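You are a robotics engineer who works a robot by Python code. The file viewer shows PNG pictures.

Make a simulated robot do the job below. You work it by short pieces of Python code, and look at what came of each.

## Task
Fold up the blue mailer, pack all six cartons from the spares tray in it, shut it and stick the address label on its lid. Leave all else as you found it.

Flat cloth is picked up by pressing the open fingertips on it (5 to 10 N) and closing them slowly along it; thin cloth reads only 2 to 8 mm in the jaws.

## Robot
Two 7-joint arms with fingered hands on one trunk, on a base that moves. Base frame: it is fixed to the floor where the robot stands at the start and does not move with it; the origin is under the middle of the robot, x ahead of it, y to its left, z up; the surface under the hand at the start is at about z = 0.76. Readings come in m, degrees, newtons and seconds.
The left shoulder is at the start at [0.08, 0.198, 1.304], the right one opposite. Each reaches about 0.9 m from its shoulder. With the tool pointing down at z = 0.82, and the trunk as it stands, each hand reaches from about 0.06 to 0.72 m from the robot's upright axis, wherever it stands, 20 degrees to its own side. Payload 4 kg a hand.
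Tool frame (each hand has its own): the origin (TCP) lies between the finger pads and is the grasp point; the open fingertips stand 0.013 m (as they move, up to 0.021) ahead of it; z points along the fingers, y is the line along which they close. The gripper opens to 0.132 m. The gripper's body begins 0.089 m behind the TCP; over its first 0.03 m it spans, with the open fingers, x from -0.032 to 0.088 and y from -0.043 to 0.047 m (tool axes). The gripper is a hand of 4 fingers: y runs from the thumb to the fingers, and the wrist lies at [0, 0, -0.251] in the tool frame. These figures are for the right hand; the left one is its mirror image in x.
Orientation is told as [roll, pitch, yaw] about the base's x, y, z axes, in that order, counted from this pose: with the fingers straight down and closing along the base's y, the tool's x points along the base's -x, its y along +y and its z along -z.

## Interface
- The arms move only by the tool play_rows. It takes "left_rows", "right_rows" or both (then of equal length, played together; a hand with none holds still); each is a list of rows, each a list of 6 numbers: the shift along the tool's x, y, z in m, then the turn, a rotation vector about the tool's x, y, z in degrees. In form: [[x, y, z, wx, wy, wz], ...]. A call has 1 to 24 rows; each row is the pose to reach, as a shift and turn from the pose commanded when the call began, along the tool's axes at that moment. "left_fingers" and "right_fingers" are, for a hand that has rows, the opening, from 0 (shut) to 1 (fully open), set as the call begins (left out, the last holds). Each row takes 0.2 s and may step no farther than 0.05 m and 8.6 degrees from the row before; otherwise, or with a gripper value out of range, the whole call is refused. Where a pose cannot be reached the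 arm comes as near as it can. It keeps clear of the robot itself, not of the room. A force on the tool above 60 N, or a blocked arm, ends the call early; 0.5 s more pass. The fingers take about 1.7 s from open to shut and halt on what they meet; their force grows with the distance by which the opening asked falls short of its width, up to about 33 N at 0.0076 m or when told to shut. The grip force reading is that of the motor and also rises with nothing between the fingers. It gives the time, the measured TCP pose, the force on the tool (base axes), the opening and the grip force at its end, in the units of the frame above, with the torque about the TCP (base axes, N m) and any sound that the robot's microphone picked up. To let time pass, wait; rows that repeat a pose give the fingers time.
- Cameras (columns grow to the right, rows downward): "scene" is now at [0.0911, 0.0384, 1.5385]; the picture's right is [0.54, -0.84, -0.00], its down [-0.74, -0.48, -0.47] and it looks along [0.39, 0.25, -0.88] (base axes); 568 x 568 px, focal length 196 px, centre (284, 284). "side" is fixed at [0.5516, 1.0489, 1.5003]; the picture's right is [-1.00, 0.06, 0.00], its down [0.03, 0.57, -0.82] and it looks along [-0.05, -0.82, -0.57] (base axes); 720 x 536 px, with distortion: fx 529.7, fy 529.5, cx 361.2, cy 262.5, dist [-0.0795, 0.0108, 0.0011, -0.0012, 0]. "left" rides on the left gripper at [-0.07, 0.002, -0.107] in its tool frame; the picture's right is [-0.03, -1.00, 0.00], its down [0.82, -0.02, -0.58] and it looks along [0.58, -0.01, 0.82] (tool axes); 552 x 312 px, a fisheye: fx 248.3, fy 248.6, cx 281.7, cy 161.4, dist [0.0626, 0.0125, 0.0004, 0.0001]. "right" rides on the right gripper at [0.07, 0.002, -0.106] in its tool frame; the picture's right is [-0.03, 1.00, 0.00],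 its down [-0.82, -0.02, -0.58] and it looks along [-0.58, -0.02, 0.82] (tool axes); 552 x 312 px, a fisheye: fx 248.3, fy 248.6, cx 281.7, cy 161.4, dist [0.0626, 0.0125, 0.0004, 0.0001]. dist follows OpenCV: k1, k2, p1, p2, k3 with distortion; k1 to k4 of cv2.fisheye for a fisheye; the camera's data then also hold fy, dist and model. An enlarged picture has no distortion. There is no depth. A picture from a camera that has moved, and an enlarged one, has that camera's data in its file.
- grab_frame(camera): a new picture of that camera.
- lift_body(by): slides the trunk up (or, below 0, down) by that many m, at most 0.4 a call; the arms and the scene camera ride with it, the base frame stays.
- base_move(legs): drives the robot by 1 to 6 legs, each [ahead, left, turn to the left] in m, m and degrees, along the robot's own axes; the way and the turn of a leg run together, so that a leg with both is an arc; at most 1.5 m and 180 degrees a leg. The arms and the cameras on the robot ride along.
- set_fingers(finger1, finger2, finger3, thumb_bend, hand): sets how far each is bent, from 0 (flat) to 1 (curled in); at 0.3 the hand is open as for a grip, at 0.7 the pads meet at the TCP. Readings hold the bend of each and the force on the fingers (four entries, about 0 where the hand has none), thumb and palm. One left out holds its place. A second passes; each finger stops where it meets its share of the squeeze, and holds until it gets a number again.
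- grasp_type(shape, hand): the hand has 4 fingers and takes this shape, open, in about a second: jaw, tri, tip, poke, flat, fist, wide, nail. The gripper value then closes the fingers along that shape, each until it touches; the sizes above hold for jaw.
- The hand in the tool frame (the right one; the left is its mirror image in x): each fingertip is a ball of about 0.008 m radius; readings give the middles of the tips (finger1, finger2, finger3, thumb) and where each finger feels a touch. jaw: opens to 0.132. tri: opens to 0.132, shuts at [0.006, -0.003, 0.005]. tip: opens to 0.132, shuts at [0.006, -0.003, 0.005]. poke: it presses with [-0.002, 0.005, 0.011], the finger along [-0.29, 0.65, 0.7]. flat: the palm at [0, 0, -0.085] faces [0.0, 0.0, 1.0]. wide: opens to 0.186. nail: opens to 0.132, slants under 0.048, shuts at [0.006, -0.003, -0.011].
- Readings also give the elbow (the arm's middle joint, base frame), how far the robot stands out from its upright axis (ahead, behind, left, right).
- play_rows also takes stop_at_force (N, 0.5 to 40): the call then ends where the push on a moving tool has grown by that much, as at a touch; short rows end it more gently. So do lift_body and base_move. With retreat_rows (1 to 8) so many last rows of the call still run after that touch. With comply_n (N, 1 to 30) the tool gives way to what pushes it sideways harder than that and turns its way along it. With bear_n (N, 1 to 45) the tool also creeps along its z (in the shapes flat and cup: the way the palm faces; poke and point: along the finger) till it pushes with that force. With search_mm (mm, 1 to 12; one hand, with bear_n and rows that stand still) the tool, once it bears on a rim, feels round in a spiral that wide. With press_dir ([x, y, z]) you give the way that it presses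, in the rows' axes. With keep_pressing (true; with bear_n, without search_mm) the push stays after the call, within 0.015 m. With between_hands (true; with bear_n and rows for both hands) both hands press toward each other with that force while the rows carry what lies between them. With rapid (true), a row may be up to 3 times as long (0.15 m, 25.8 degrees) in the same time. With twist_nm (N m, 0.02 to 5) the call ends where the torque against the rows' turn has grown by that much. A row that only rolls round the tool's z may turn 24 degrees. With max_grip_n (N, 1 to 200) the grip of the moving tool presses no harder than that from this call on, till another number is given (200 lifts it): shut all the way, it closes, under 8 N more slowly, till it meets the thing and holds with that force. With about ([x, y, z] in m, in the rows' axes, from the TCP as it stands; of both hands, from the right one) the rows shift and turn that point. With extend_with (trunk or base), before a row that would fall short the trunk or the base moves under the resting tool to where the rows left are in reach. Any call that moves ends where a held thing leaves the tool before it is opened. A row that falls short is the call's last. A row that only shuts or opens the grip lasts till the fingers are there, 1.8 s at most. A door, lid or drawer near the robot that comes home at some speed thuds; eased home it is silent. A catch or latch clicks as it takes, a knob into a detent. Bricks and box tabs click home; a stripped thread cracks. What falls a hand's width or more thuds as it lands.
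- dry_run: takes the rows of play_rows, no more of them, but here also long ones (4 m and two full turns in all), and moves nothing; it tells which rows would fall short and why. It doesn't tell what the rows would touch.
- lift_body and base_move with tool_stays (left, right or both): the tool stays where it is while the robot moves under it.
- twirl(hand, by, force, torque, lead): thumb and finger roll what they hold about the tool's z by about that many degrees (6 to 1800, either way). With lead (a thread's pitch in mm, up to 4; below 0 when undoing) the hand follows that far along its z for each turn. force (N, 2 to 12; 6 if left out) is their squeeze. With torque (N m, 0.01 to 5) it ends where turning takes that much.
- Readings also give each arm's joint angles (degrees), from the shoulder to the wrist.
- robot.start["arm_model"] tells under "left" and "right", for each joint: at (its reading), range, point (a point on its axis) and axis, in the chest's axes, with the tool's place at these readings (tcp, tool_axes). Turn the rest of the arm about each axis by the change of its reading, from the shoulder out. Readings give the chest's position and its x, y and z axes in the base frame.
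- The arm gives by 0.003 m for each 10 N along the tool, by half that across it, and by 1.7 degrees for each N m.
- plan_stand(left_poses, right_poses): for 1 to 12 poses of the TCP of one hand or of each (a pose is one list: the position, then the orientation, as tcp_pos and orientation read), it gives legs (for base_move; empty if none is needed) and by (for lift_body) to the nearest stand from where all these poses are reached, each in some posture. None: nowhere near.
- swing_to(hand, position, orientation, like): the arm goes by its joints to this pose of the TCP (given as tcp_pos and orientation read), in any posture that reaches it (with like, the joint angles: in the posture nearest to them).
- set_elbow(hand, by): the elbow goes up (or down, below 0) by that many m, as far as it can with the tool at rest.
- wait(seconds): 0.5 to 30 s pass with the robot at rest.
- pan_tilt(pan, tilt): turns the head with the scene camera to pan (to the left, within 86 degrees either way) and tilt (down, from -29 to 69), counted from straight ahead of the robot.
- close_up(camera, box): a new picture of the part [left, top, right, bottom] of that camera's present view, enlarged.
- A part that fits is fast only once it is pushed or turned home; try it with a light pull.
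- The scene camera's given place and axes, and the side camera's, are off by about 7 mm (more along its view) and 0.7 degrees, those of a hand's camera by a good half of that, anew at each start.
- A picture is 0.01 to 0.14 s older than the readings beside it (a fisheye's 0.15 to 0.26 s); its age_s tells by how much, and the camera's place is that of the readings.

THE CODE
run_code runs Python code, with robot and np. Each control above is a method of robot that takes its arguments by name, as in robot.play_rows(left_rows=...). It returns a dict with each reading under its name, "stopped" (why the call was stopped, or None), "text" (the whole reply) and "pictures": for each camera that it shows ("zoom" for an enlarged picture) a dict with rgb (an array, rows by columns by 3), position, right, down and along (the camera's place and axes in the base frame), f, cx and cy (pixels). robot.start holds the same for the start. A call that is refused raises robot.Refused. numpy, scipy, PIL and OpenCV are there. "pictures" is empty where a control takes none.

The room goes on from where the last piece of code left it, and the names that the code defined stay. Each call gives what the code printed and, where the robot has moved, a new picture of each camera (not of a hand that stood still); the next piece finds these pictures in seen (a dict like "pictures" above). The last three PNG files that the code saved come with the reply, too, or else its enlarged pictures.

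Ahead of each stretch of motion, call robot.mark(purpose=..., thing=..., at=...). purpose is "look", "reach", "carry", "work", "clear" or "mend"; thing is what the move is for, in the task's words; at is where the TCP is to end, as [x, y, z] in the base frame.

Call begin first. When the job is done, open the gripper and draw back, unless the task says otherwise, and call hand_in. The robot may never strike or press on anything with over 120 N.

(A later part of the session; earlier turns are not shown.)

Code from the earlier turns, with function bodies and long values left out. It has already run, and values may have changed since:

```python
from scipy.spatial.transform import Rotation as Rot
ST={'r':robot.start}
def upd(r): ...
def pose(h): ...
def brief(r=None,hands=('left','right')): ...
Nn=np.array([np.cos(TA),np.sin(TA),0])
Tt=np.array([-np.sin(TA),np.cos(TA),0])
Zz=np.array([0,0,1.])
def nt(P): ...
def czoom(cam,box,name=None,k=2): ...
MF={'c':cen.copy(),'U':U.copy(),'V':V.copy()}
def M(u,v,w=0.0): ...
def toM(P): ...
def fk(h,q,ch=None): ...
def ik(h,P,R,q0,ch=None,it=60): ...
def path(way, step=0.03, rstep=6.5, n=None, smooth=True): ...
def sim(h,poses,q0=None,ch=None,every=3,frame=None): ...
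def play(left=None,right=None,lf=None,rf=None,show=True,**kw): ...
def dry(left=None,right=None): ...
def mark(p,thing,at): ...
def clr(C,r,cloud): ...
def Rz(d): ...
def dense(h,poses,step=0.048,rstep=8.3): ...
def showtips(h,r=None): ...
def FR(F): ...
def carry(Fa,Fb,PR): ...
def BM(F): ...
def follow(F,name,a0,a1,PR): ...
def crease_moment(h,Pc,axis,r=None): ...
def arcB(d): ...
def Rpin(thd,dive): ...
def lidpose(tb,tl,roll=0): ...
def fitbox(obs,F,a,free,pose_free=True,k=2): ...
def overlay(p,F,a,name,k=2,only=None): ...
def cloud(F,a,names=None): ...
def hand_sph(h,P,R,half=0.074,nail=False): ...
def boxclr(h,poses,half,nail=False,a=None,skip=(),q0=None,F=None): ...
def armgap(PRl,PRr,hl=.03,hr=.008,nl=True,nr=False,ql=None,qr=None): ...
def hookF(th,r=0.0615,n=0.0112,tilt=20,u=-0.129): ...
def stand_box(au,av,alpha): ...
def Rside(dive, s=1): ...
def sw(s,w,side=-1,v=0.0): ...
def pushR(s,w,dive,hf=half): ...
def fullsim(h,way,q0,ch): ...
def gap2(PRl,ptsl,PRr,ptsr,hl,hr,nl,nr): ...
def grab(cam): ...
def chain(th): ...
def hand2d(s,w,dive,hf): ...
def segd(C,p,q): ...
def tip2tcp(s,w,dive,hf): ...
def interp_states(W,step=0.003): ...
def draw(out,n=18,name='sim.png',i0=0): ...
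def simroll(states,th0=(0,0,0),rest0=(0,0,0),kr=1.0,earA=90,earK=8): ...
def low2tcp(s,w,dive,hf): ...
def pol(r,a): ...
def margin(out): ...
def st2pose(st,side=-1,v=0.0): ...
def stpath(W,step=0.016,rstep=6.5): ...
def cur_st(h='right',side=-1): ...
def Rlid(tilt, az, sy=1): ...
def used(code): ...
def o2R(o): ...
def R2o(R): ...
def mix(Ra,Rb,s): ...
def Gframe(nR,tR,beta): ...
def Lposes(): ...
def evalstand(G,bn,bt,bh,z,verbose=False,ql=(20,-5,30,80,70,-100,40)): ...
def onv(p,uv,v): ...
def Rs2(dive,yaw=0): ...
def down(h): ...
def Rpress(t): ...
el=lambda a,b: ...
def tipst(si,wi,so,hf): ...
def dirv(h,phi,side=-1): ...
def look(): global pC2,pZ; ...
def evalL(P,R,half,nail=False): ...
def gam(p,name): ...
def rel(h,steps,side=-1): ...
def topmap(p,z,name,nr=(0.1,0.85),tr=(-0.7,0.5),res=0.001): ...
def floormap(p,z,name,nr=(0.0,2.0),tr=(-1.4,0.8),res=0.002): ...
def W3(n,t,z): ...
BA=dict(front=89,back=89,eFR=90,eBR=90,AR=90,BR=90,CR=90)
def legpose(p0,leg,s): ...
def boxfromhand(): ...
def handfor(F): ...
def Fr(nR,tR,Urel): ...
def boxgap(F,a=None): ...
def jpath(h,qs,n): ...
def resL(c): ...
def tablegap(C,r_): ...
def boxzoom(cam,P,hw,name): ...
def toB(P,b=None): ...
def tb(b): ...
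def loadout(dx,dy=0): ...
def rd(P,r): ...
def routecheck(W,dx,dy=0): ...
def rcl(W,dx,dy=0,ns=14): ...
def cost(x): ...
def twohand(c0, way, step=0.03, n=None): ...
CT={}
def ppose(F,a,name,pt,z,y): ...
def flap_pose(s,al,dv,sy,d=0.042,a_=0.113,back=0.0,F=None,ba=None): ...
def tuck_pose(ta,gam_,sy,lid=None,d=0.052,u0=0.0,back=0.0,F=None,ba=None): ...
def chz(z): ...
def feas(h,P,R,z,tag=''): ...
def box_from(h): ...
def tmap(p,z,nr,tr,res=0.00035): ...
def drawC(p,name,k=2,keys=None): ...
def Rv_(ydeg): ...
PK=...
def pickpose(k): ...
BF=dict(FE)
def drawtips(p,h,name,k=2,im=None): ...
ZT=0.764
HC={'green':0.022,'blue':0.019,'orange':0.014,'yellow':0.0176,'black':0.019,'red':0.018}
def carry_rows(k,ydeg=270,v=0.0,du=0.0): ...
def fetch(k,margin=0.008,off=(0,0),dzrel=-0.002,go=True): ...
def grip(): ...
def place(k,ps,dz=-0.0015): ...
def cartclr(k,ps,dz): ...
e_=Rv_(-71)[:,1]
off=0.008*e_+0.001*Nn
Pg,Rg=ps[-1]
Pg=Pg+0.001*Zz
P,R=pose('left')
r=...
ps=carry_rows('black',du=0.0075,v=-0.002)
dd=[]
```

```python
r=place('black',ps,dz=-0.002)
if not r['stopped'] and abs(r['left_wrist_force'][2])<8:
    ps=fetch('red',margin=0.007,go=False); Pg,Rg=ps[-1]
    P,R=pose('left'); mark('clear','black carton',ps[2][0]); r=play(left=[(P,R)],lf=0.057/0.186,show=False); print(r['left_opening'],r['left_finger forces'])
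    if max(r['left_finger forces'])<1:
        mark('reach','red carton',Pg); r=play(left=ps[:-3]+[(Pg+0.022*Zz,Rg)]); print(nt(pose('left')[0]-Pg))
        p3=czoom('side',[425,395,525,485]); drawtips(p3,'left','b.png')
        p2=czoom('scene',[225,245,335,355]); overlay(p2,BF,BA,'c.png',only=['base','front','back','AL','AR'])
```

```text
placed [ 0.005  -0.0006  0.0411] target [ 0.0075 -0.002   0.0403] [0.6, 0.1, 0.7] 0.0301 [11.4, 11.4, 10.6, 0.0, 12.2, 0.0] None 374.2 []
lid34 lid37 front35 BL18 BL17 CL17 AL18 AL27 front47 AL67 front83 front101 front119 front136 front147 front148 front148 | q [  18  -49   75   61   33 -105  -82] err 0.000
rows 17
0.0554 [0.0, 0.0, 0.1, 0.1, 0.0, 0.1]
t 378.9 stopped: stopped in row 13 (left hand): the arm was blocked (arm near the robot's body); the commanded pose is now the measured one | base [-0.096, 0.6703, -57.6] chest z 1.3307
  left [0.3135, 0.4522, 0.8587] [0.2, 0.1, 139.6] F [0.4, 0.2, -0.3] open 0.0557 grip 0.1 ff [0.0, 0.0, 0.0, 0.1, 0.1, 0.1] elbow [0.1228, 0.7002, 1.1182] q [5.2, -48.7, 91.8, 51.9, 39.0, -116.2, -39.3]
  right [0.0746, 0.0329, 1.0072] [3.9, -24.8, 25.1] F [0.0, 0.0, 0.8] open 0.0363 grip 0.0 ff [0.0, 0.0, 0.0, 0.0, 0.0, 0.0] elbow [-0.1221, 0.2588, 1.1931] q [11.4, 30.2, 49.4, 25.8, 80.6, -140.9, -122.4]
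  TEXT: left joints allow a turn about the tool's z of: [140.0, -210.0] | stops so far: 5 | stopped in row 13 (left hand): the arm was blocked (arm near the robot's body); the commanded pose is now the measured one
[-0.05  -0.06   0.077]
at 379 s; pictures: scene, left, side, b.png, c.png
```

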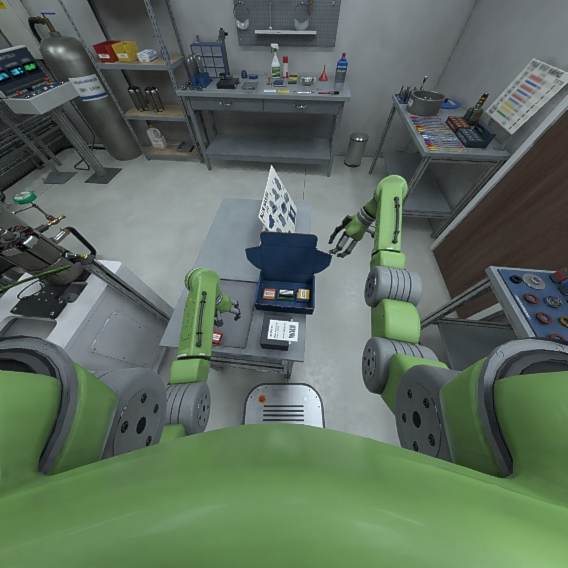

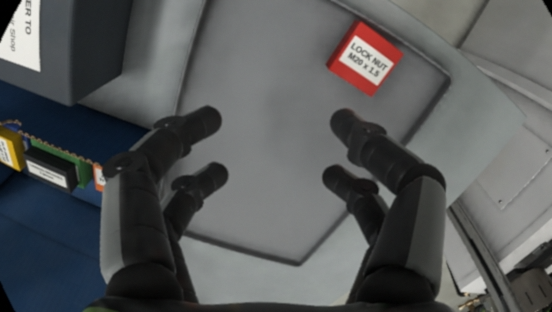

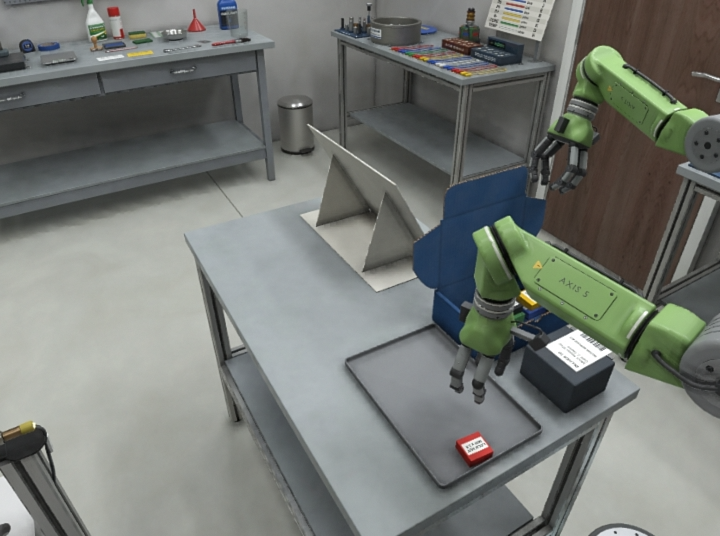

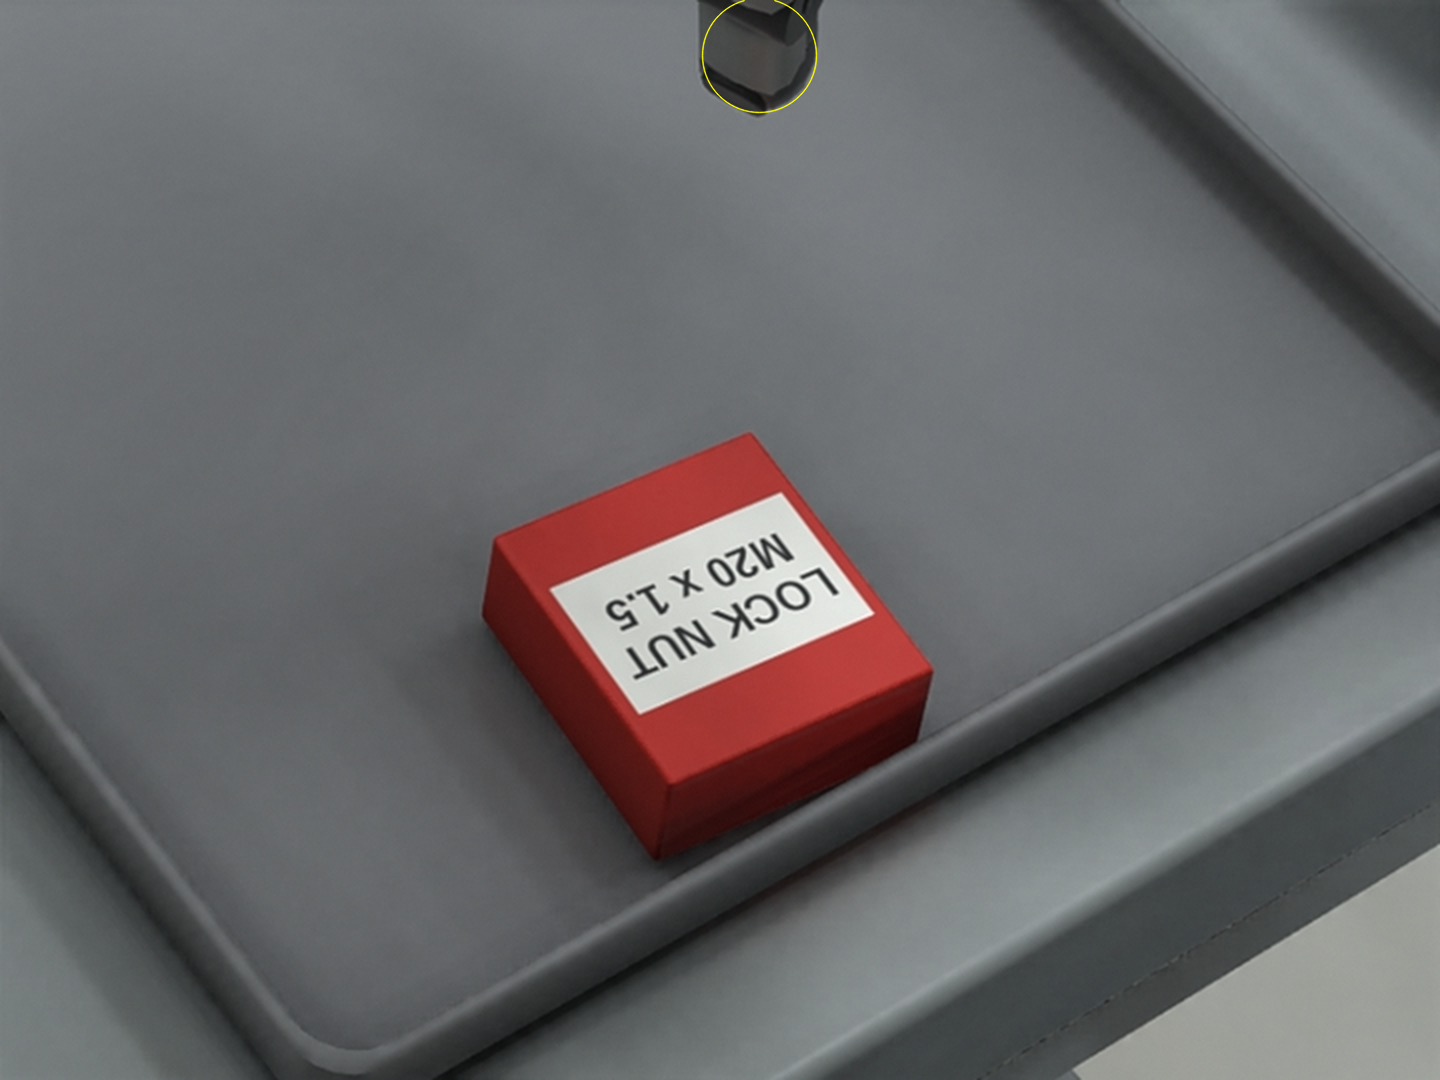

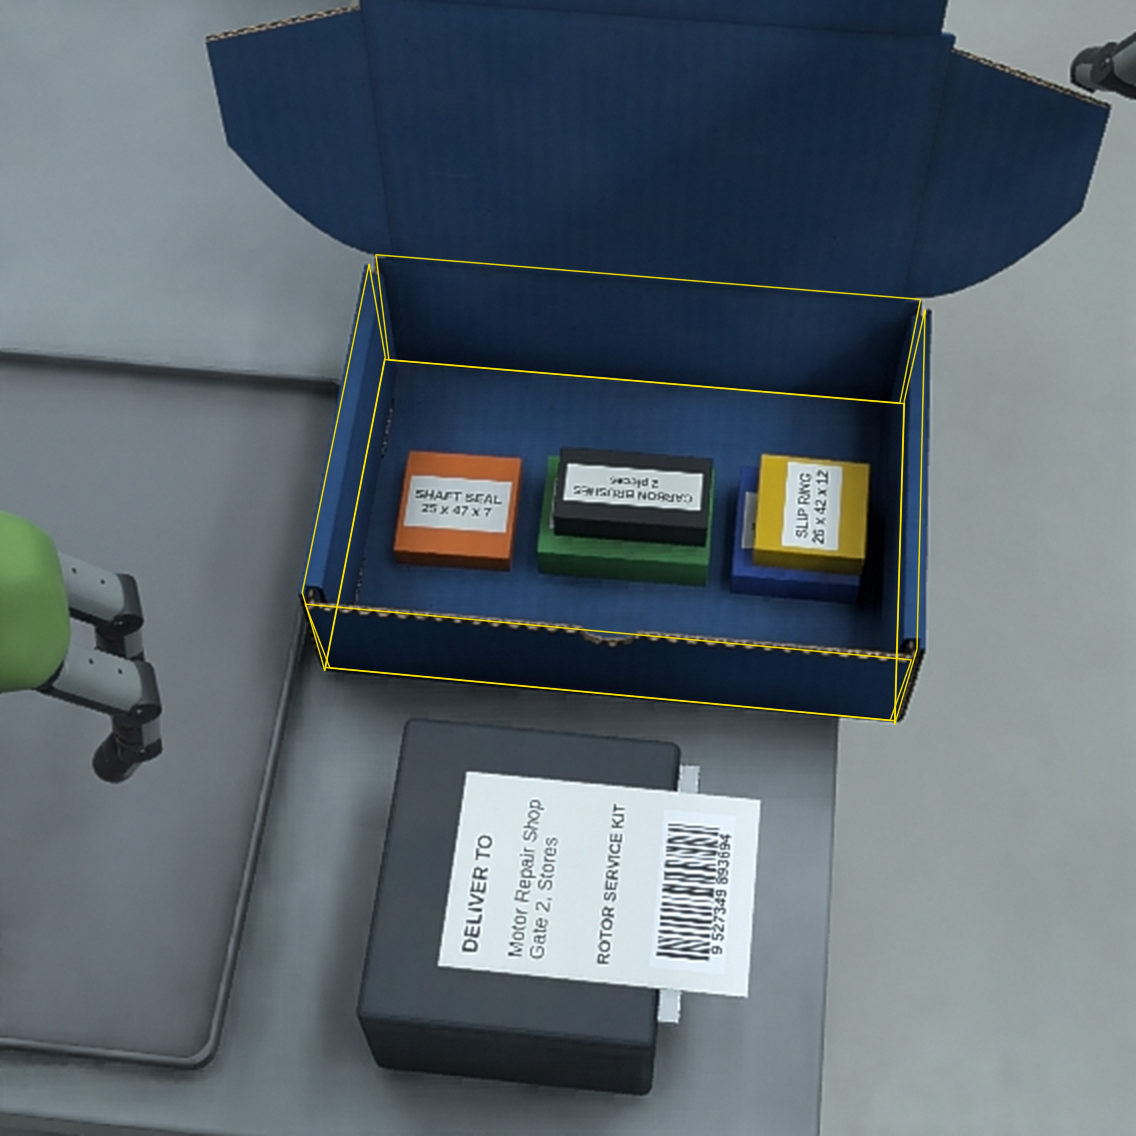

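```python
P,R=pose('left')
ps=path([(P,R),(P*[1,1,0]*0.7+Pg*[1,1,0]*0.3+(Pg[2]+0.04)*Zz,mix(R,Rg,0.5)),(Pg+0.024*Zz,Rg)],step=0.03)
dry(ps+[(Pg,Rg)]); sim('left',ps+[(Pg,Rg)],every=1,frame=nt)
q=np.array(ST['r']['left_joint angles'])
for dq in (0,-10,-20,-30,-40):
    q0=q.copy(); q0[2]+=dq; q0[1]-=dq*0.4; q0[3]-=dq*0.6; q1,e=ik('left',P,R,q0); q2,e=ik('left',Pg+0.024*Zz,Rg,q1); print(np.round(q1),toB(fk('left',q1)[2][[2,3]]).tolist(),'->',np.round(q2),toB(fk('left',q2)[2][[2,3]]).tolist())
```

```text
every row is in reach
left fingertips at the last pose, as now bent (base frame): [[0.291, 0.528, 0.778], [0.306, 0.496, 0.777], [0.371, 0.526, 0.778], [0.356, 0.559, 0.777]]
0 q [   6  -47   87   53   37 -113  -48] err 0.000 tcp [0.489 0.269 0.837] wrist [0.49  0.269 1.089] elbow [0.426 0.569 1.111]
1 q [   9  -48   84   55   36 -111  -58] err 0.000 tcp [0.499 0.28  0.822] wrist [0.499 0.281 1.073] elbow [0.424 0.577 1.104]
2 q [  12  -50   82   58   35 -109  -68] err 0.000 tcp [0.513 0.298 0.812] wrist [0.513 0.298 1.063] elbow [0.421 0.588 1.1  ]
3 q [  17  -53   80   62   35 -108  -80] err 0.000 tcp [0.533 0.322 0.806] wrist [0.533 0.322 1.057] elbow [0.414 0.602 1.097]
4 q [  17  -50   77   60   33 -104  -82] err 0.000 tcp [0.533 0.322 0.782] wrist [0.533 0.322 1.033] elbow [0.415 0.6   1.089]
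[   5.  -48.   91.   51.   39. -116.  -39.] [[-0.044, 0.188, 1.219], [0.097, 0.201, 1.121]] -> [  17.  -53.   80.   62.   35. -109.  -80.] [[-0.046, 0.16, 1.229], [0.058, 0.193, 1.097]]
[   5.  -45.   85.   58.   41. -120.  -37.] [[-0.038, 0.189, 1.213], [0.097, 0.201, 1.107]] -> [  17.  -49.   73.   68.   37. -112.  -78.] [[-0.04, 0.162, 1.221], [0.057, 0.192, 1.082]]
[   5.  -42.   78.   64.   44. -124.  -35.] [[-0.031, 0.189, 1.206], [0.097, 0.201, 1.092]] -> [  17.  -45.   66.   74.   39. -116.  -76.] [[-0.032, 0.164, 1.212], [0.056, 0.192, 1.068]]
[   5.  -38.   71.   70.   46. -129.  -32.] [[-0.023, 0.19, 1.199], [0.099, 0.201, 1.078]] -> [  17.  -41.   58.   80.   41. -120.  -74.] [[-0.024, 0.167, 1.204], [0.056, 0.192, 1.054]]
[   5.  -34.   64.   76.   49. -133.  -29.] [[-0.014, 0.191, 1.193], [0.1, 0.202, 1.065]] -> [  17.  -36.   50.   87.   43. -124.  -72.] [[-0.014, 0.17, 1.196], [0.056, 0.192, 1.041]]
at 379 s; pictures: scene, side
```

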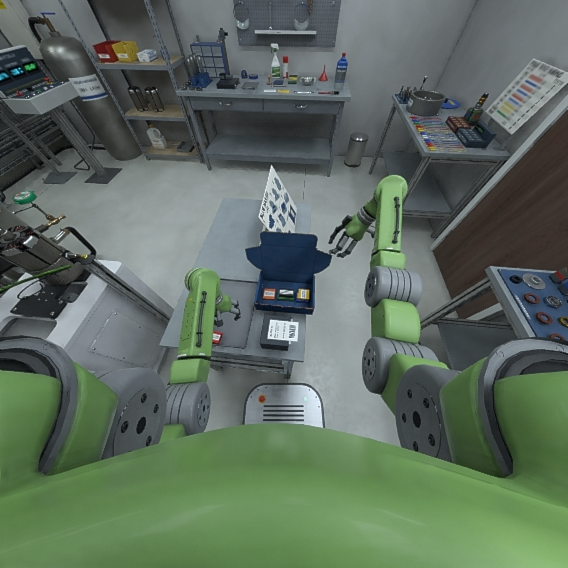

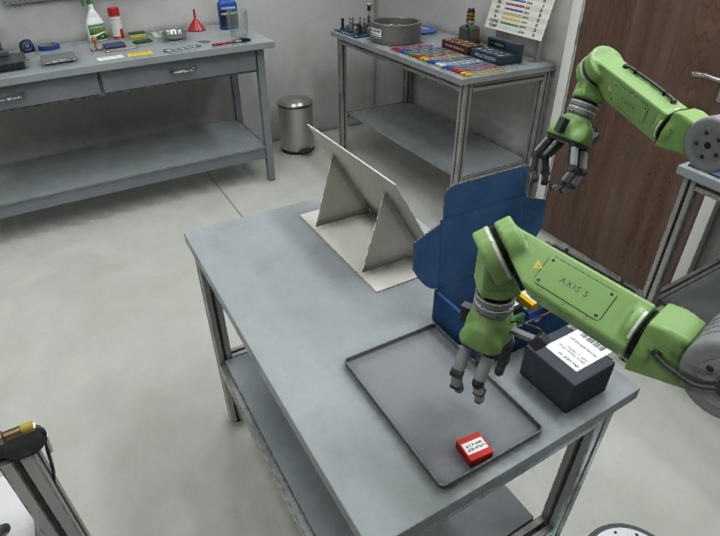

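```python
mark('reach','red carton',Pg)
r=upd(robot.set_elbow(hand='left',by=-0.045)); brief(r,('left',))
P,R=pose('left')
ps=path([(P,R),(P*[1,1,0]*0.6+Pg*[1,1,0]*0.4+(Pg[2]+0.042)*Zz,mix(R,Rg,0.55)),(Pg+0.022*Zz,Rg)],step=0.03)
r=play(left=ps); print(nt(pose('left')[0]-Pg))
p3=czoom('side',[425,395,525,485]); drawtips(p3,'left','b.png')
```

```text
t 379.7 stopped: None | base [-0.096, 0.6703, -57.6] chest z 1.3295
  left [0.314, 0.4512, 0.8588] [0.3, 0.1, 139.6] F [-0.1, -0.4, 1.0] open 0.0557 grip 0.1 ff [0.1, 0.0, 0.1, 0.0, 0.0, 0.1] elbow [0.1228, 0.7002, 1.1182] q [5.2, -48.8, 91.8, 51.9, 39.0, -116.2, -39.2]
t 381.0 stopped: stopped in row 2 (left hand): the arm was blocked (arm near the robot's body); the commanded pose is now the measured one | base [-0.096, 0.6703, -57.6] chest z 1.3295
  left [0.3153, 0.4541, 0.8542] [0.3, 0.0, 137.9] F [-0.3, 0.5, -0.2] open 0.0557 grip 0.0 ff [0.1, 0.0, 0.0, 0.0, 0.0, 0.0] elbow [0.1256, 0.7013, 1.1169] q [5.5, -48.7, 90.9, 52.3, 38.7, -115.7, -41.6]
  right [0.0736, 0.0324, 1.0078] [3.9, -24.8, 25.1] F [-0.3, 0.2, -0.3] open 0.0363 grip 0.0 ff [0.0, 0.1, 0.0, 0.1, 0.0, 0.1] elbow [-0.1253, 0.2587, 1.1906] q [11.4, 30.2, 49.5, 25.8, 80.6, -141.0, -122.3]
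  TEXT: left joints allow a turn about the tool's z of: [140.0, -210.0] | stops so far: 6 | stopped in row 2 (left hand): the arm was blocked (arm near the robot's body); the commanded pose is now the measured one
[-0.047 -0.059  0.072]
at 381 s; pictures: scene, left, side, b.png
```

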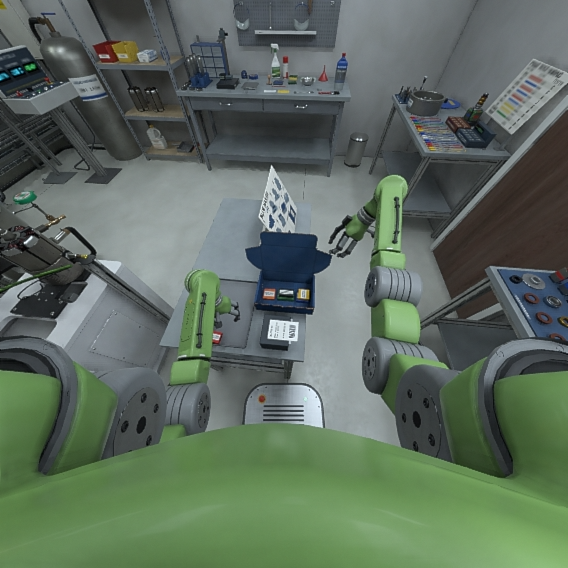

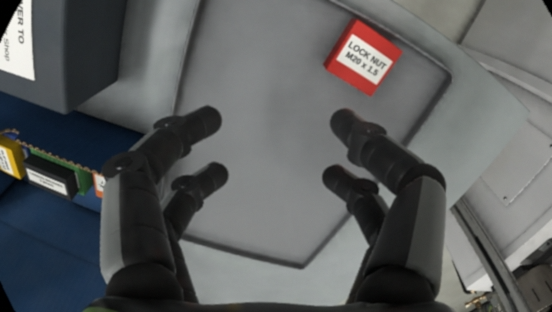

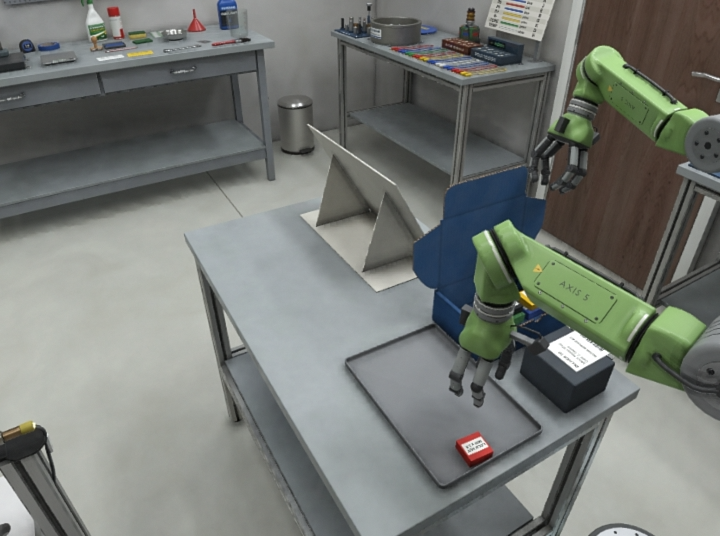

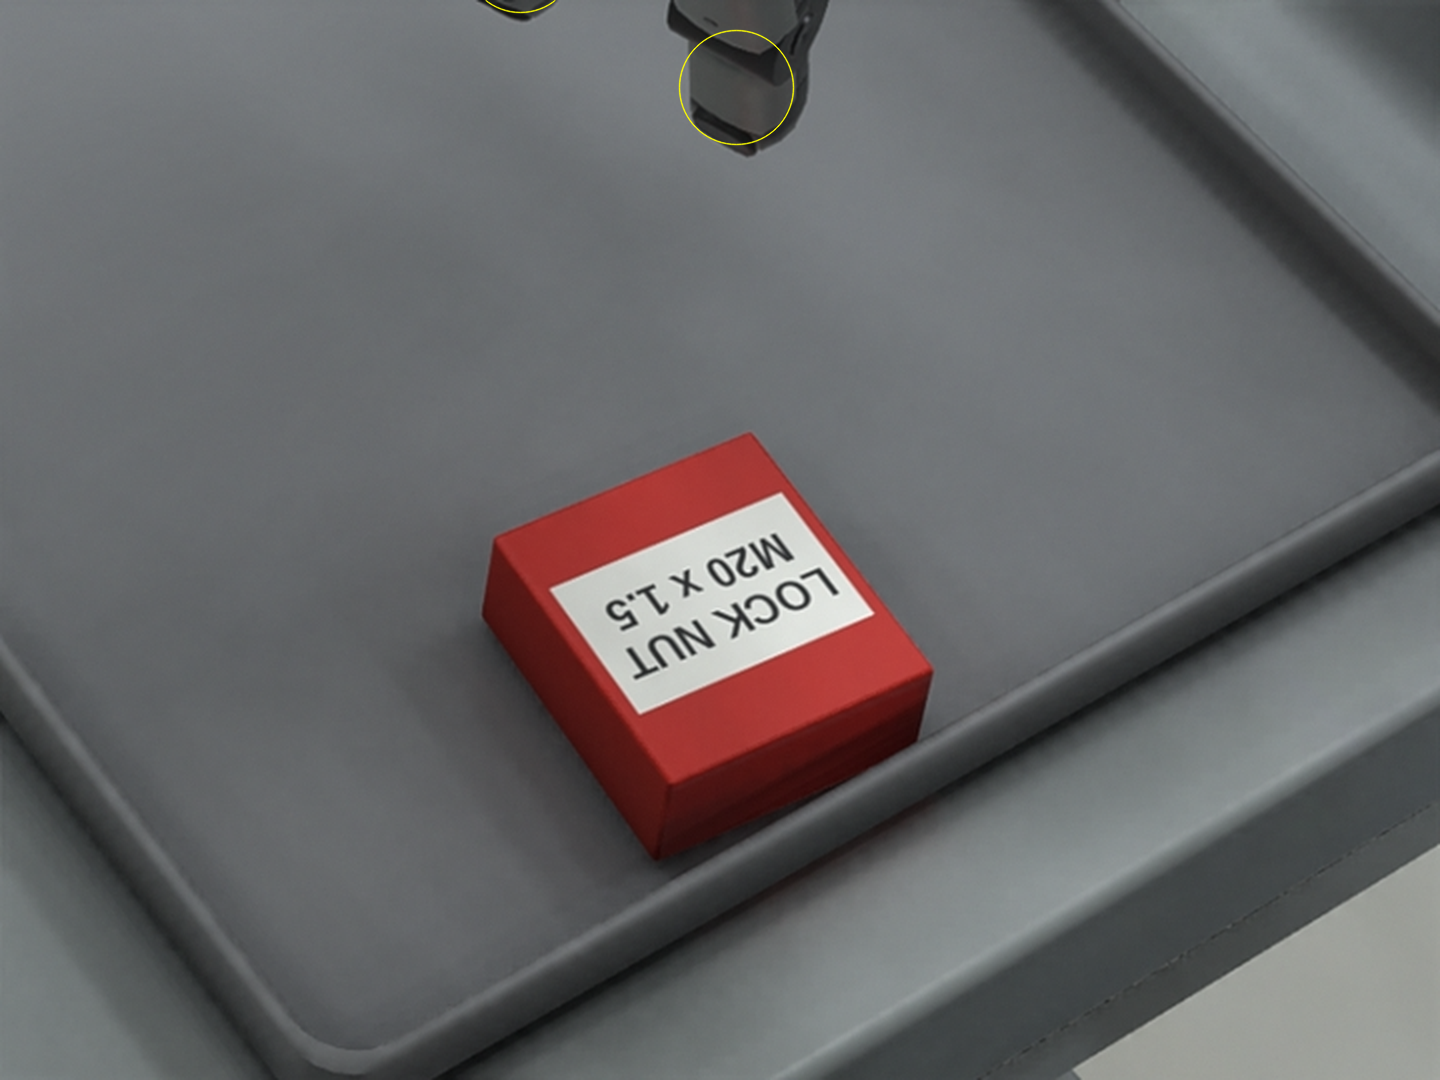

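```python
P,R=pose('left'); q=np.array(ST['r']['left_joint angles'])
def j3(q,ch=None): return toB(fk('left',q,ch)[2][2])[0]
print('blocked',j3(q),'ok before',j3([-0.6,-43.0,78.6,52.7,34,-107,-42.7]),j3([16.5,-26.2,62.7,56.5,37.4,-113.8,-24.7]))
for dz in (0,0.05,0.09):
    for tilt in (0,8,14):
        Rt=Rot.from_rotvec(Nn*np.radians(tilt)).as_matrix()@Rg
        ps=path([(P+dz*Zz,R),(P*[1,1,0]*0.7+Pg*[1,1,0]*0.3+(Pg[2]+0.04)*Zz,mix(R,Rt,0.7)),(Pg+0.022*Zz,Rt),(Pg,Rt)],step=0.01)
        o=sim('left',ps,ch=chz(1.3295+dz),every=0); J=np.array([toB(x[2][2])[0] for x in o]); d=np.hypot(J[:,0]+0.10,J[:,1]-0.12)
        print(dz,tilt,'z_tool·t %.2f'%(Rt[:,2]@Tt),np.round(o[-1][0]),'d start %.3f min %.3f'%(d[0],d.min()),J[d.argmin()])
```

```text
blocked [-0.045  0.187  1.219] ok before [-0.034  0.2    1.207] [0.01  0.178 1.179]
0 0 z_tool·t 0.00 [  17.  -50.   77.   60.   33. -105.  -82.] d start 0.087 min 0.066 [-0.047  0.16   1.228]
0 8 z_tool·t 0.14 [  15.  -43.   78.   50.   35. -114.  -75.] d start 0.090 min 0.081 [-0.035  0.169  1.213]
0 14 z_tool·t 0.24 [  13.  -37.   78.   43.   37. -120.  -70.] d start 0.091 min 0.091 [-0.037  0.186  1.211]
0.05 0 z_tool·t 0.00 [ 17. -44.  69.  55.  29. -96. -86.] d start 0.090 min 0.076 [-0.037  0.163  1.266]
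0.05 8 z_tool·t 0.14 [  15.  -37.   70.   46.   30. -105.  -79.] d start 0.091 min 0.091 [-0.039  0.187  1.263]
0.05 14 z_tool·t 0.24 [  13.  -30.   69.   40.   32. -111.  -75.] d start 0.091 min 0.091 [-0.038  0.187  1.262]
0.09 0 z_tool·t 0.00 [ 17. -39.  63.  50.  26. -89. -89.] d start 0.090 min 0.086 [-0.027  0.166  1.295]
0.09 8 z_tool·t 0.14 [ 15. -31.  62.  42.  27. -97. -82.] d start 0.091 min 0.091 [-0.039  0.187  1.303]
0.09 14 z_tool·t 0.24 [  13.  -25.   61.   36.   28. -103.  -78.] d start 0.091 min 0.091 [-0.039  0.187  1.302]
at 381 s; pictures: none, as the robot has not moved
```

```python
mark('reach','red carton',Pg)
r=upd(robot.lift_body(by=0.06)); brief(r,('left',))
P,R=pose('left'); Rt=Rot.from_rotvec(Nn*np.radians(8)).as_matrix()@Rg
c=CT['red']['c']; Pt=np.array([c[0],c[1],0.7765])-0.005*Rt[:,2]
ps=path([(P,R),(P*[1,1,0]*0.85+Pt*[1,1,0]*0.15+(P[2]-0.06)*Zz,mix(R,Rt,0.5)),(P*[1,1,0]*0.35+Pt*[1,1,0]*0.65+(Pt[2]+0.04)*Zz,mix(R,Rt,0.9)),(Pt+0.022*Zz,Rt)],step=0.03)
o=sim('left',ps,every=0); J=np.array([toB(x[2][2])[0] for x in o]); d=np.hypot(J[:,0]+0.10,J[:,1]-0.12); print(d.round(3))
if d.min()>0.092:
    r=play(left=ps); print(nt(pose('left')[0]-Pt))
    p3=czoom('side',[425,395,525,485]); drawtips(p3,'left','b.png')
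```

```text
t 382.3 stopped: None | base [-0.096, 0.6703, -57.6] chest z 1.3882
  left [0.3146, 0.4539, 0.9149] [0.3, 0.0, 137.9] F [-0.5, -0.3, 0.9] open 0.0557 grip 0.1 ff [0.0, 0.1, 0.0, 0.0, 0.0, 0.0] elbow [0.1252, 0.6976, 1.182] q [5.5, -49.2, 91.9, 51.7, 38.7, -115.7, -41.7]
[0.093 0.098 0.1   0.098 0.095]
t 383.9 stopped: None | base [-0.096, 0.6703, -57.6] chest z 1.3805
  left [0.3314, 0.5295, 0.804] [0.1, -8.0, 114.7] F [-0.5, -0.4, -0.2] open 0.0557 grip 0.1 ff [0.1, 0.1, 0.0, 0.0, 0.1, 0.0] elbow [0.1282, 0.7005, 1.1331] q [15.2, -40.6, 73.8, 48.9, 31.9, -108.5, -77.9]
  right [0.0734, 0.0332, 1.0686] [3.9, -24.8, 25.1] F [0.3, 0.1, -0.6] open 0.0363 grip 0.1 ff [0.0, 0.0, 0.1, 0.0, 0.0, 0.0] elbow [-0.1248, 0.2563, 1.2458] q [11.4, 30.6, 51.1, 24.3, 81.6, -142.2, -121.2]
  TEXT: left joints allow a turn about the tool's z of: [100.0, -80.0] | stops so far: 6
[0.001 0.002 0.023]
at 384 s; pictures: scene, right, left, side, b.png
```

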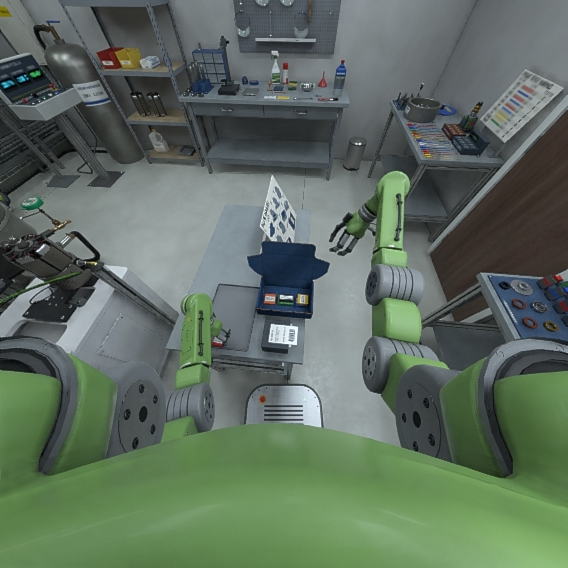

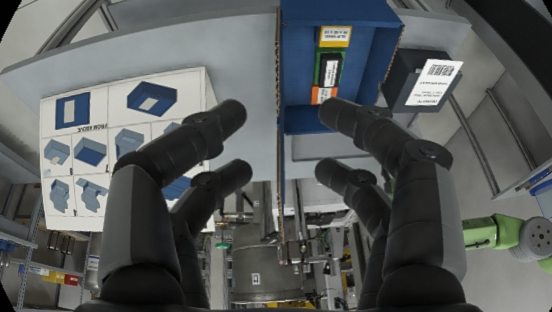

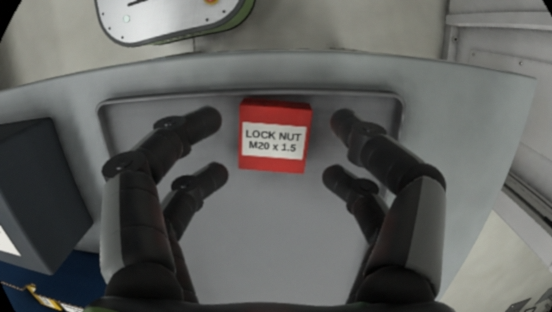

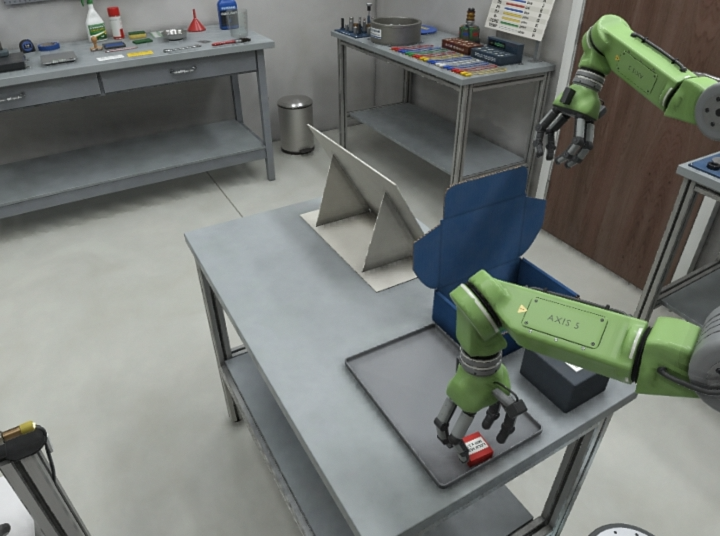

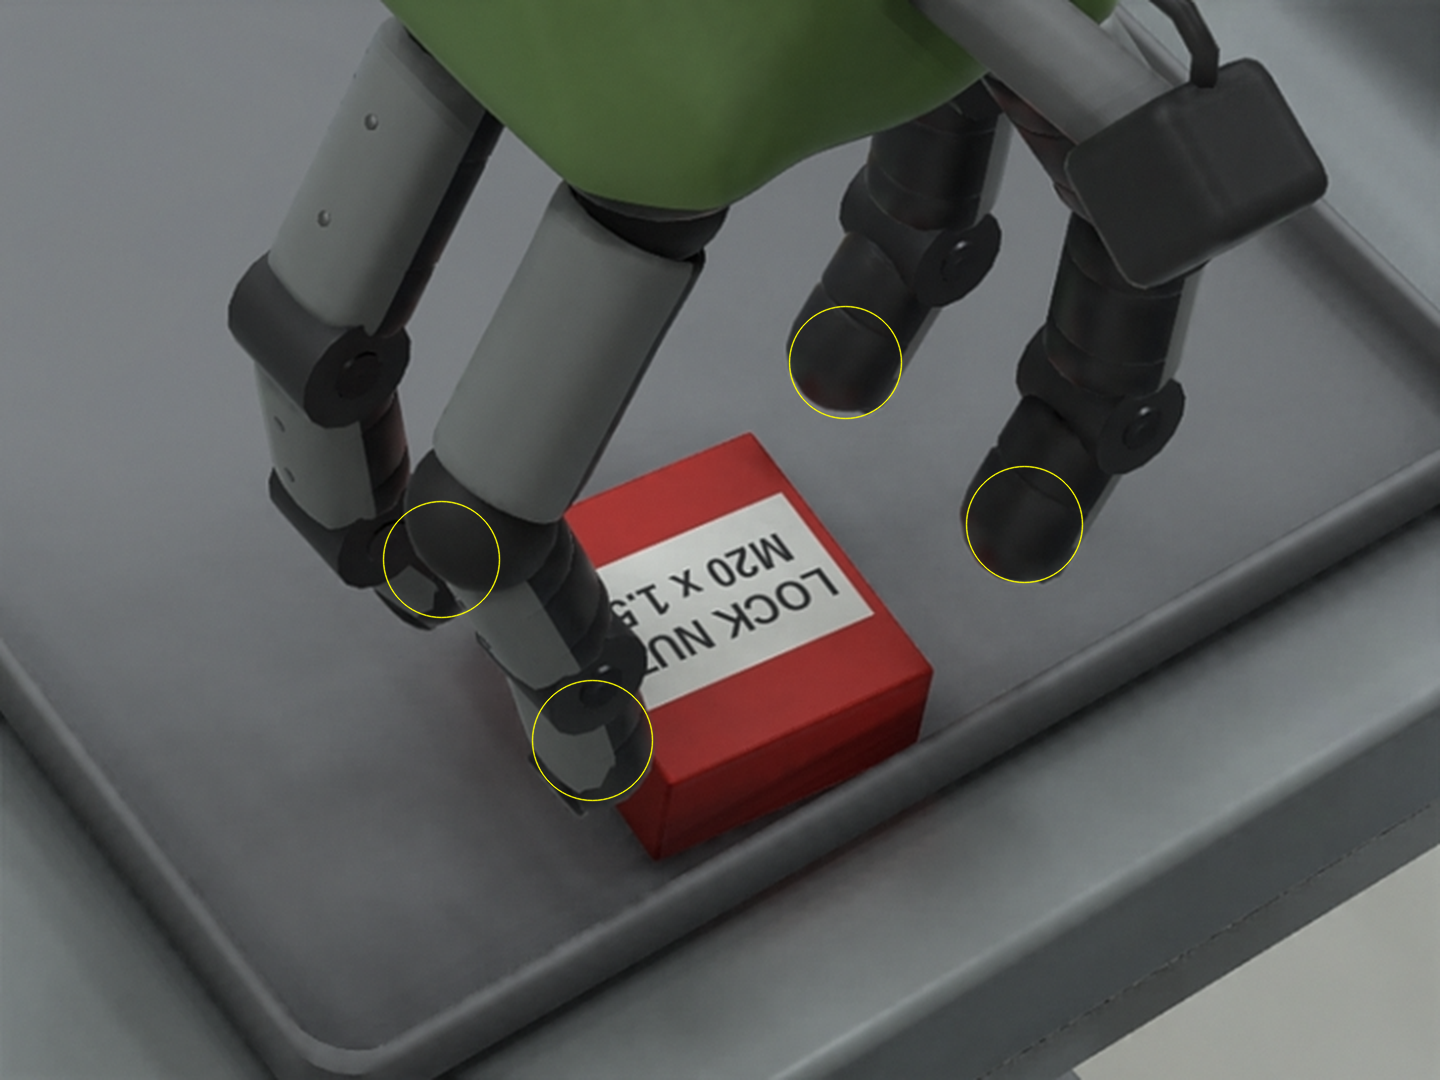

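```python
r=play(left=[(Pt+0.01*Zz,Rt),(Pt+0.002*Zz,Rt),(Pt,Rt)],show=False); print(nt(pose('left')[0]-Pt),r['left_wrist_force'],r['left_finger forces'],r['stopped'])
if max(r['left_finger forces'])<1.5 and not r['stopped']: r=grip()
P,R=pose('left'); dz=P[2]-ZT; Re=Rz(-88)@R; Pe=M(0.075,-0.003,HC['orange']+dz+0.0005); wt=0.0755+0.02+dz; m=toM(P)
way=[(P,R),(P+0.028*Zz-0.004*Tt,mix(R,Re,0.03)),(M(0.235,-0.14,wt-0.035),mix(R,Re,0.35)),(M(0.16,-0.04,wt),mix(R,Re,0.85)),(M(0.087,-0.005,wt+0.002),Re),(M(0.075,-0.003,wt-0.03),Re),(Pe+0.014*Zz,Re)]
ps=dense('left',path(way,step=0.036,rstep=7.5)+[(Pe+0.004*Zz,Re),(Pe,Re)]); cartclr('red',ps,dz)
o=sim('left',ps,every=0); J=np.array([toB(x[2][2])[0] for x in o]); print(np.hypot(J[:,0]+0.10,J[:,1]-0.12).round(3)); dry(ps)
```

```text
[-0.    -0.001  0.   ] [-0.1, 0.0, 1.1] [0.0, 0.1, 0.7, 0.0, 0.0, 0.1] None
t 385.9 stopped: None | base [-0.096, 0.6703, -57.6] chest z 1.3805
  left [0.331, 0.5265, 0.7818] [0.2, -8.1, 114.8] F [0.2, 0.2, 0.2] open 0.0386 grip 12.0 ff [2.9, 2.8, 3.2, 0.1, 3.5, 0.1] elbow [0.1325, 0.6979, 1.1243] q [14.7, -37.2, 69.8, 46.6, 30.1, -104.6, -79.1]
  right [0.0734, 0.0332, 1.0686] [3.9, -24.8, 25.1] F [0.3, 0.1, -0.7] open 0.0363 grip 0.1 ff [0.1, 0.0, 0.1, 0.0, 0.1, 0.0] elbow [-0.1225, 0.2582, 1.2485] q [11.4, 30.6, 51.2, 24.3, 81.6, -142.2, -121.2]
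  TEXT: left joints allow a turn about the tool's z of: [100.0, -160.0] | stops so far: 6
[[-0.018, 0.0231, 0.0042], [0.018, 0.0235, 0.0047], [0.02, -0.0221, 0.0081], [-0.0176, -0.0214, 0.0055]]
carton [170, 156, 133, 110, 91, 75, 61, 47, 36, 27, 19, 22, 27, 20, 20, 20, 20]
front141 front130 front111 front92 front77 front64 front53 AL42 AL33 AL28 BL24 CL28 BL32 CL17 CL17 CL17 CL17 | q [ -20   19   33   25   21  -95 -136] err 0.000
[0.095 0.101 0.113 0.126 0.138 0.148 0.155 0.164 0.172 0.182 0.194 0.207
 0.216 0.226 0.235 0.238 0.24 ]
every row is in reach
left fingertips at the last pose, as now bent (base frame): [[0.261, 0.273, 0.794], [0.229, 0.257, 0.789], [0.255, 0.206, 0.789], [0.287, 0.223, 0.793]]
at 386 s; pictures: scene, left, side
```

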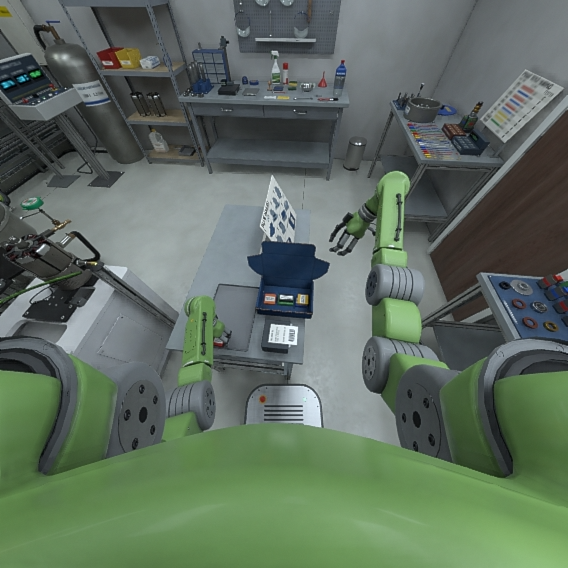

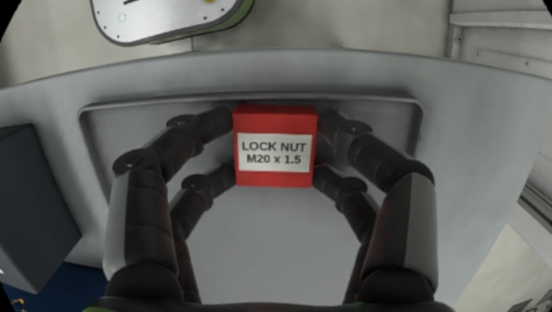

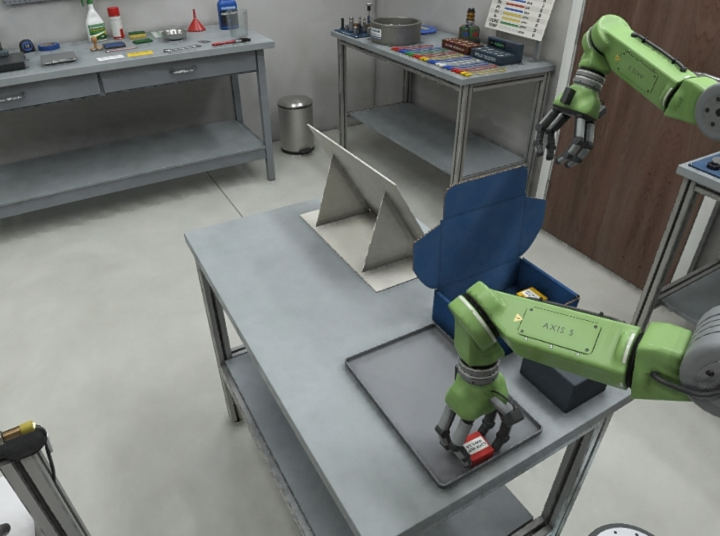

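```python
r=place('red',ps,dz=-0.0015); brief(r); showtips('left')
```

```text
placed [ 0.0731 -0.0021  0.0319] target [ 0.075  -0.003   0.0308] [0.1, 0.5, -1.2] 0.0377 [10.8, 11.6, 10.3, 0.0, 12.1, 0.0] None 389.7 []
t 389.7 stopped: None | base [-0.096, 0.6703, -57.6] chest z 1.3813
  left [0.2562, 0.2382, 0.7954] [0.1, -8.0, 26.9] F [0.1, 0.5, -1.2] open 0.0377 grip 12.0 ff [10.8, 11.6, 10.3, 0.0, 12.1, 0.0] elbow [0.1602, 0.5069, 1.1461] q [-19.9, 17.7, 34.6, 25.2, 20.8, -95.3, -135.3]
  right [0.073, 0.0325, 1.0673] [3.9, -24.8, 25.1] F [0.2, -0.2, -0.2] open 0.0363 grip 0.1 ff [0.1, 0.0, 0.0, 0.0, 0.0, 0.0] elbow [-0.1247, 0.2595, 1.248] q [11.5, 30.1, 51.7, 24.4, 81.8, -142.4, -121.0]
  tips [[0.0922, -0.0312, 0.0298], [0.0557, -0.0298, 0.0233], [0.0564, 0.024, 0.0237], [0.0921, 0.0235, 0.0282]] F(uvw) [ 0.3 -0.4 -1.2] ff [10.8, 11.6, 10.3, 0.0, 12.1, 0.0]
  touch [[-0.0184, 0.0225, 0.0045], [0.0183, 0.0236, 0.0051], [0.0188, -0.0218, 0.0045], [-0.0177, -0.0207, 0.0064]]
at 390 s; pictures: scene, left, side
```

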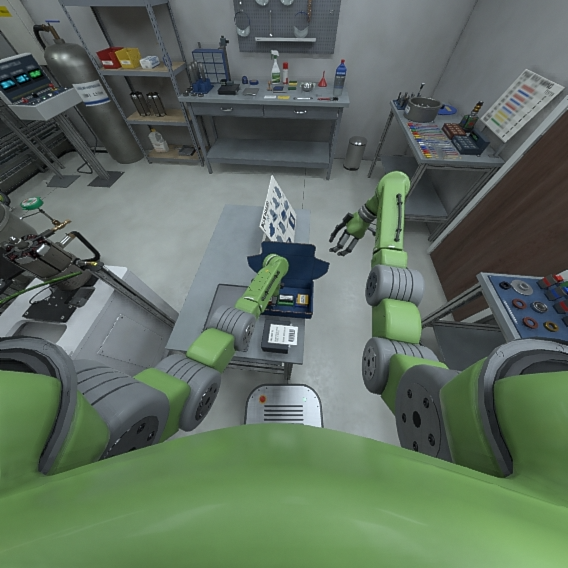

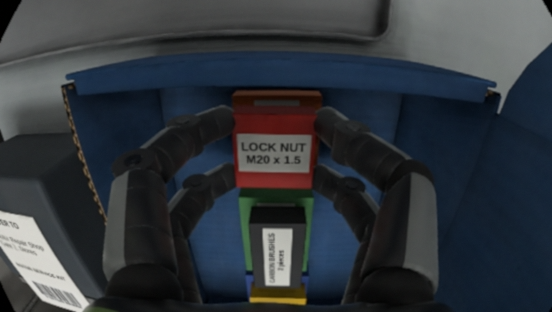

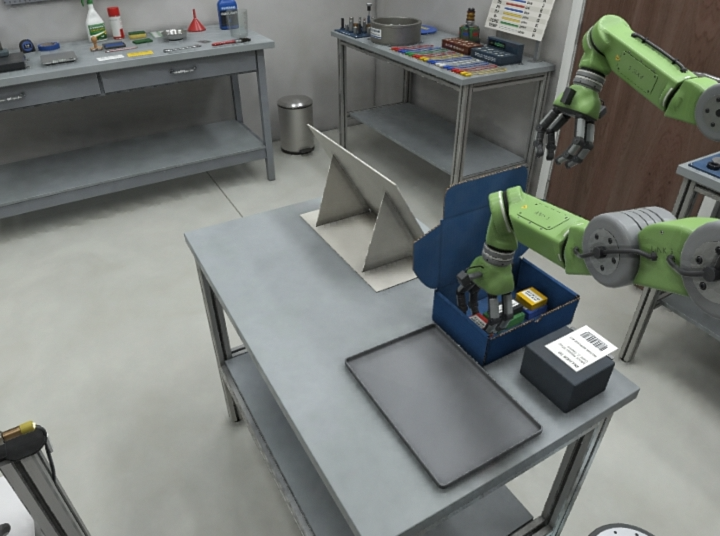

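```python
DV=66
Pl,Rl=pose('left'); Pr,Rr=pose('right')
Pp,Rp=flap_pose(1,0,DV,1,back=0.055); m=toM(Pl)
L=path([(Pl,Rl),(Pl+0.06*Zz-0.004*Nn,Rl),(M(0.11,0.0,0.17),mix(Rl,Rp,.35)),(M(0.168,0.04,0.243),mix(Rl,Rp,.85)),(Pp,Rp)],step=0.032)
Pq,Rq=flap_pose(-1,0,DV,1,back=0.055)
Rr_=path([(Pr,Rr),(Pq,Rq)],n=len(L))
oL=boxclr('left',L,0.036); oR=boxclr('right',Rr_,0.026); dry(L,Rr_)
def flapsim(aL,aR,qL,qR):
    for al,ar in zip(aL,aR):
        pl_=flap_pose(1,al,DV,1); pr_=flap_pose(-1,ar,DV,1); qL,eL=ik('left',*pl_,qL); qR,eR=ik('right',*pr_,qR)
        a=dict(BA,dL=al,dR=ar); cl=cloud(MF,a); out=[]
        for h,pp,q_,sk in (('left',pl_,qL,'dL'),('right',pr_,qR,'dR')):
            C,r_=hand_sph(h,*pp,0.0094); d={n:clr(C,r_,c) for n,c in cl.items() if n!=sk}; n=min(d,key=d.get); out.append('%s%d'%(n,1000*d[n]))
        print(al,ar,np.round(qL).astype(int),np.round(qR).astype(int),'e %.3f %.3f'%(eL,eR),out,'gap %.3f'%gap2(pl_,fk('left',qL)[2],pr_,fk('right',qR)[2],0.0094,0.0094,False,False))
flapsim([0,20,40,60,75,85,90,108,128,108,90],[0,25,50,75,95,112,128,108,90,88,88],oL[-1][0],oR[-1][0])
```

```text
CL22 CL27 lid39 lid41 lid37 tuck29 dL29 dL26 dL20 dL38 | q [   6   53   24   12   63 -119 -149] err 0.000
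tuck53 tuck52 tuck51 tuck50 tuck50 dR50 dR45 dR40 dR35 dR31 | q [  11   30   40   31   73 -133 -130] err 0.000
every row is in reach
left fingertips at the last pose, as now bent (base frame): [[0.399, 0.229, 0.994], [0.37, 0.214, 1.009], [0.394, 0.166, 1.006], [0.423, 0.181, 0.99]]
right fingertips at the last pose, as now bent (base frame): [[0.051, 0.051, 0.995], [0.081, 0.066, 1.01], [0.104, 0.02, 1.007], [0.074, 0.006, 0.992]]
0 0 [   4   53   16   15   59 -111 -154] [   8   30   32   34   67 -124 -136] e 0.000 0.000 ['lid18', 'lid18'] gap 0.262
20 25 [   4   27   44   22   59 -111 -132] [   7   10   47   47   62 -118 -112] e 0.000 0.000 ['lid18', 'lid18'] gap 0.247
40 50 [   2   10   58   29   53 -106 -113] [   2   -4   54   57   50 -111  -88] e 0.000 0.000 ['lid18', 'lid18'] gap 0.217
60 75 [  -2   -2   66   35   44 -100  -92] [  -5  -10   58   60   36 -106  -60] e 0.000 0.000 ['lid18', 'lid18'] gap 0.173
75 95 [ -7  -7  70  37  35 -97 -74] [ -12   -8   59   57   26 -107  -34] e 0.000 0.000 ['lid18', 'lid16'] gap 0.141
85 112 [-10  -8  71  37  30 -96 -62] [ -17   -3   58   50   20 -110  -12] e 0.000 0.000 ['lid18', 'lid12'] gap 0.074
90 128 [-11  -8  71  37  27 -96 -55] [ -20    6   56   40   18 -114    8] e 0.000 0.000 ['lid17', 'lid1'] gap 0.029
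108 108 [-17  -4  71  32  19 -97 -31] [ -16   -5   59   51   21 -109  -17] e 0.000 0.000 ['lid13', 'lid13'] gap 0.025
128 90 [ -21    7   65   23   13 -102   -5] [ -11   -9   59   57   28 -106  -41] e 0.000 0.000 ['lid1', 'lid17'] gap 0.029
108 88 [-17  -4  71  32  19 -97 -31] [ -10  -10   59   58   29 -106  -43] e 0.000 0.000 ['lid13', 'lid17'] gap 0.076
90 88 [-11  -8  72  36  27 -95 -55] [ -10  -10   59   58   29 -106  -43] e 0.000 0.000 ['lid17', 'lid17'] gap 0.121
at 390 s; pictures: scene, side
```

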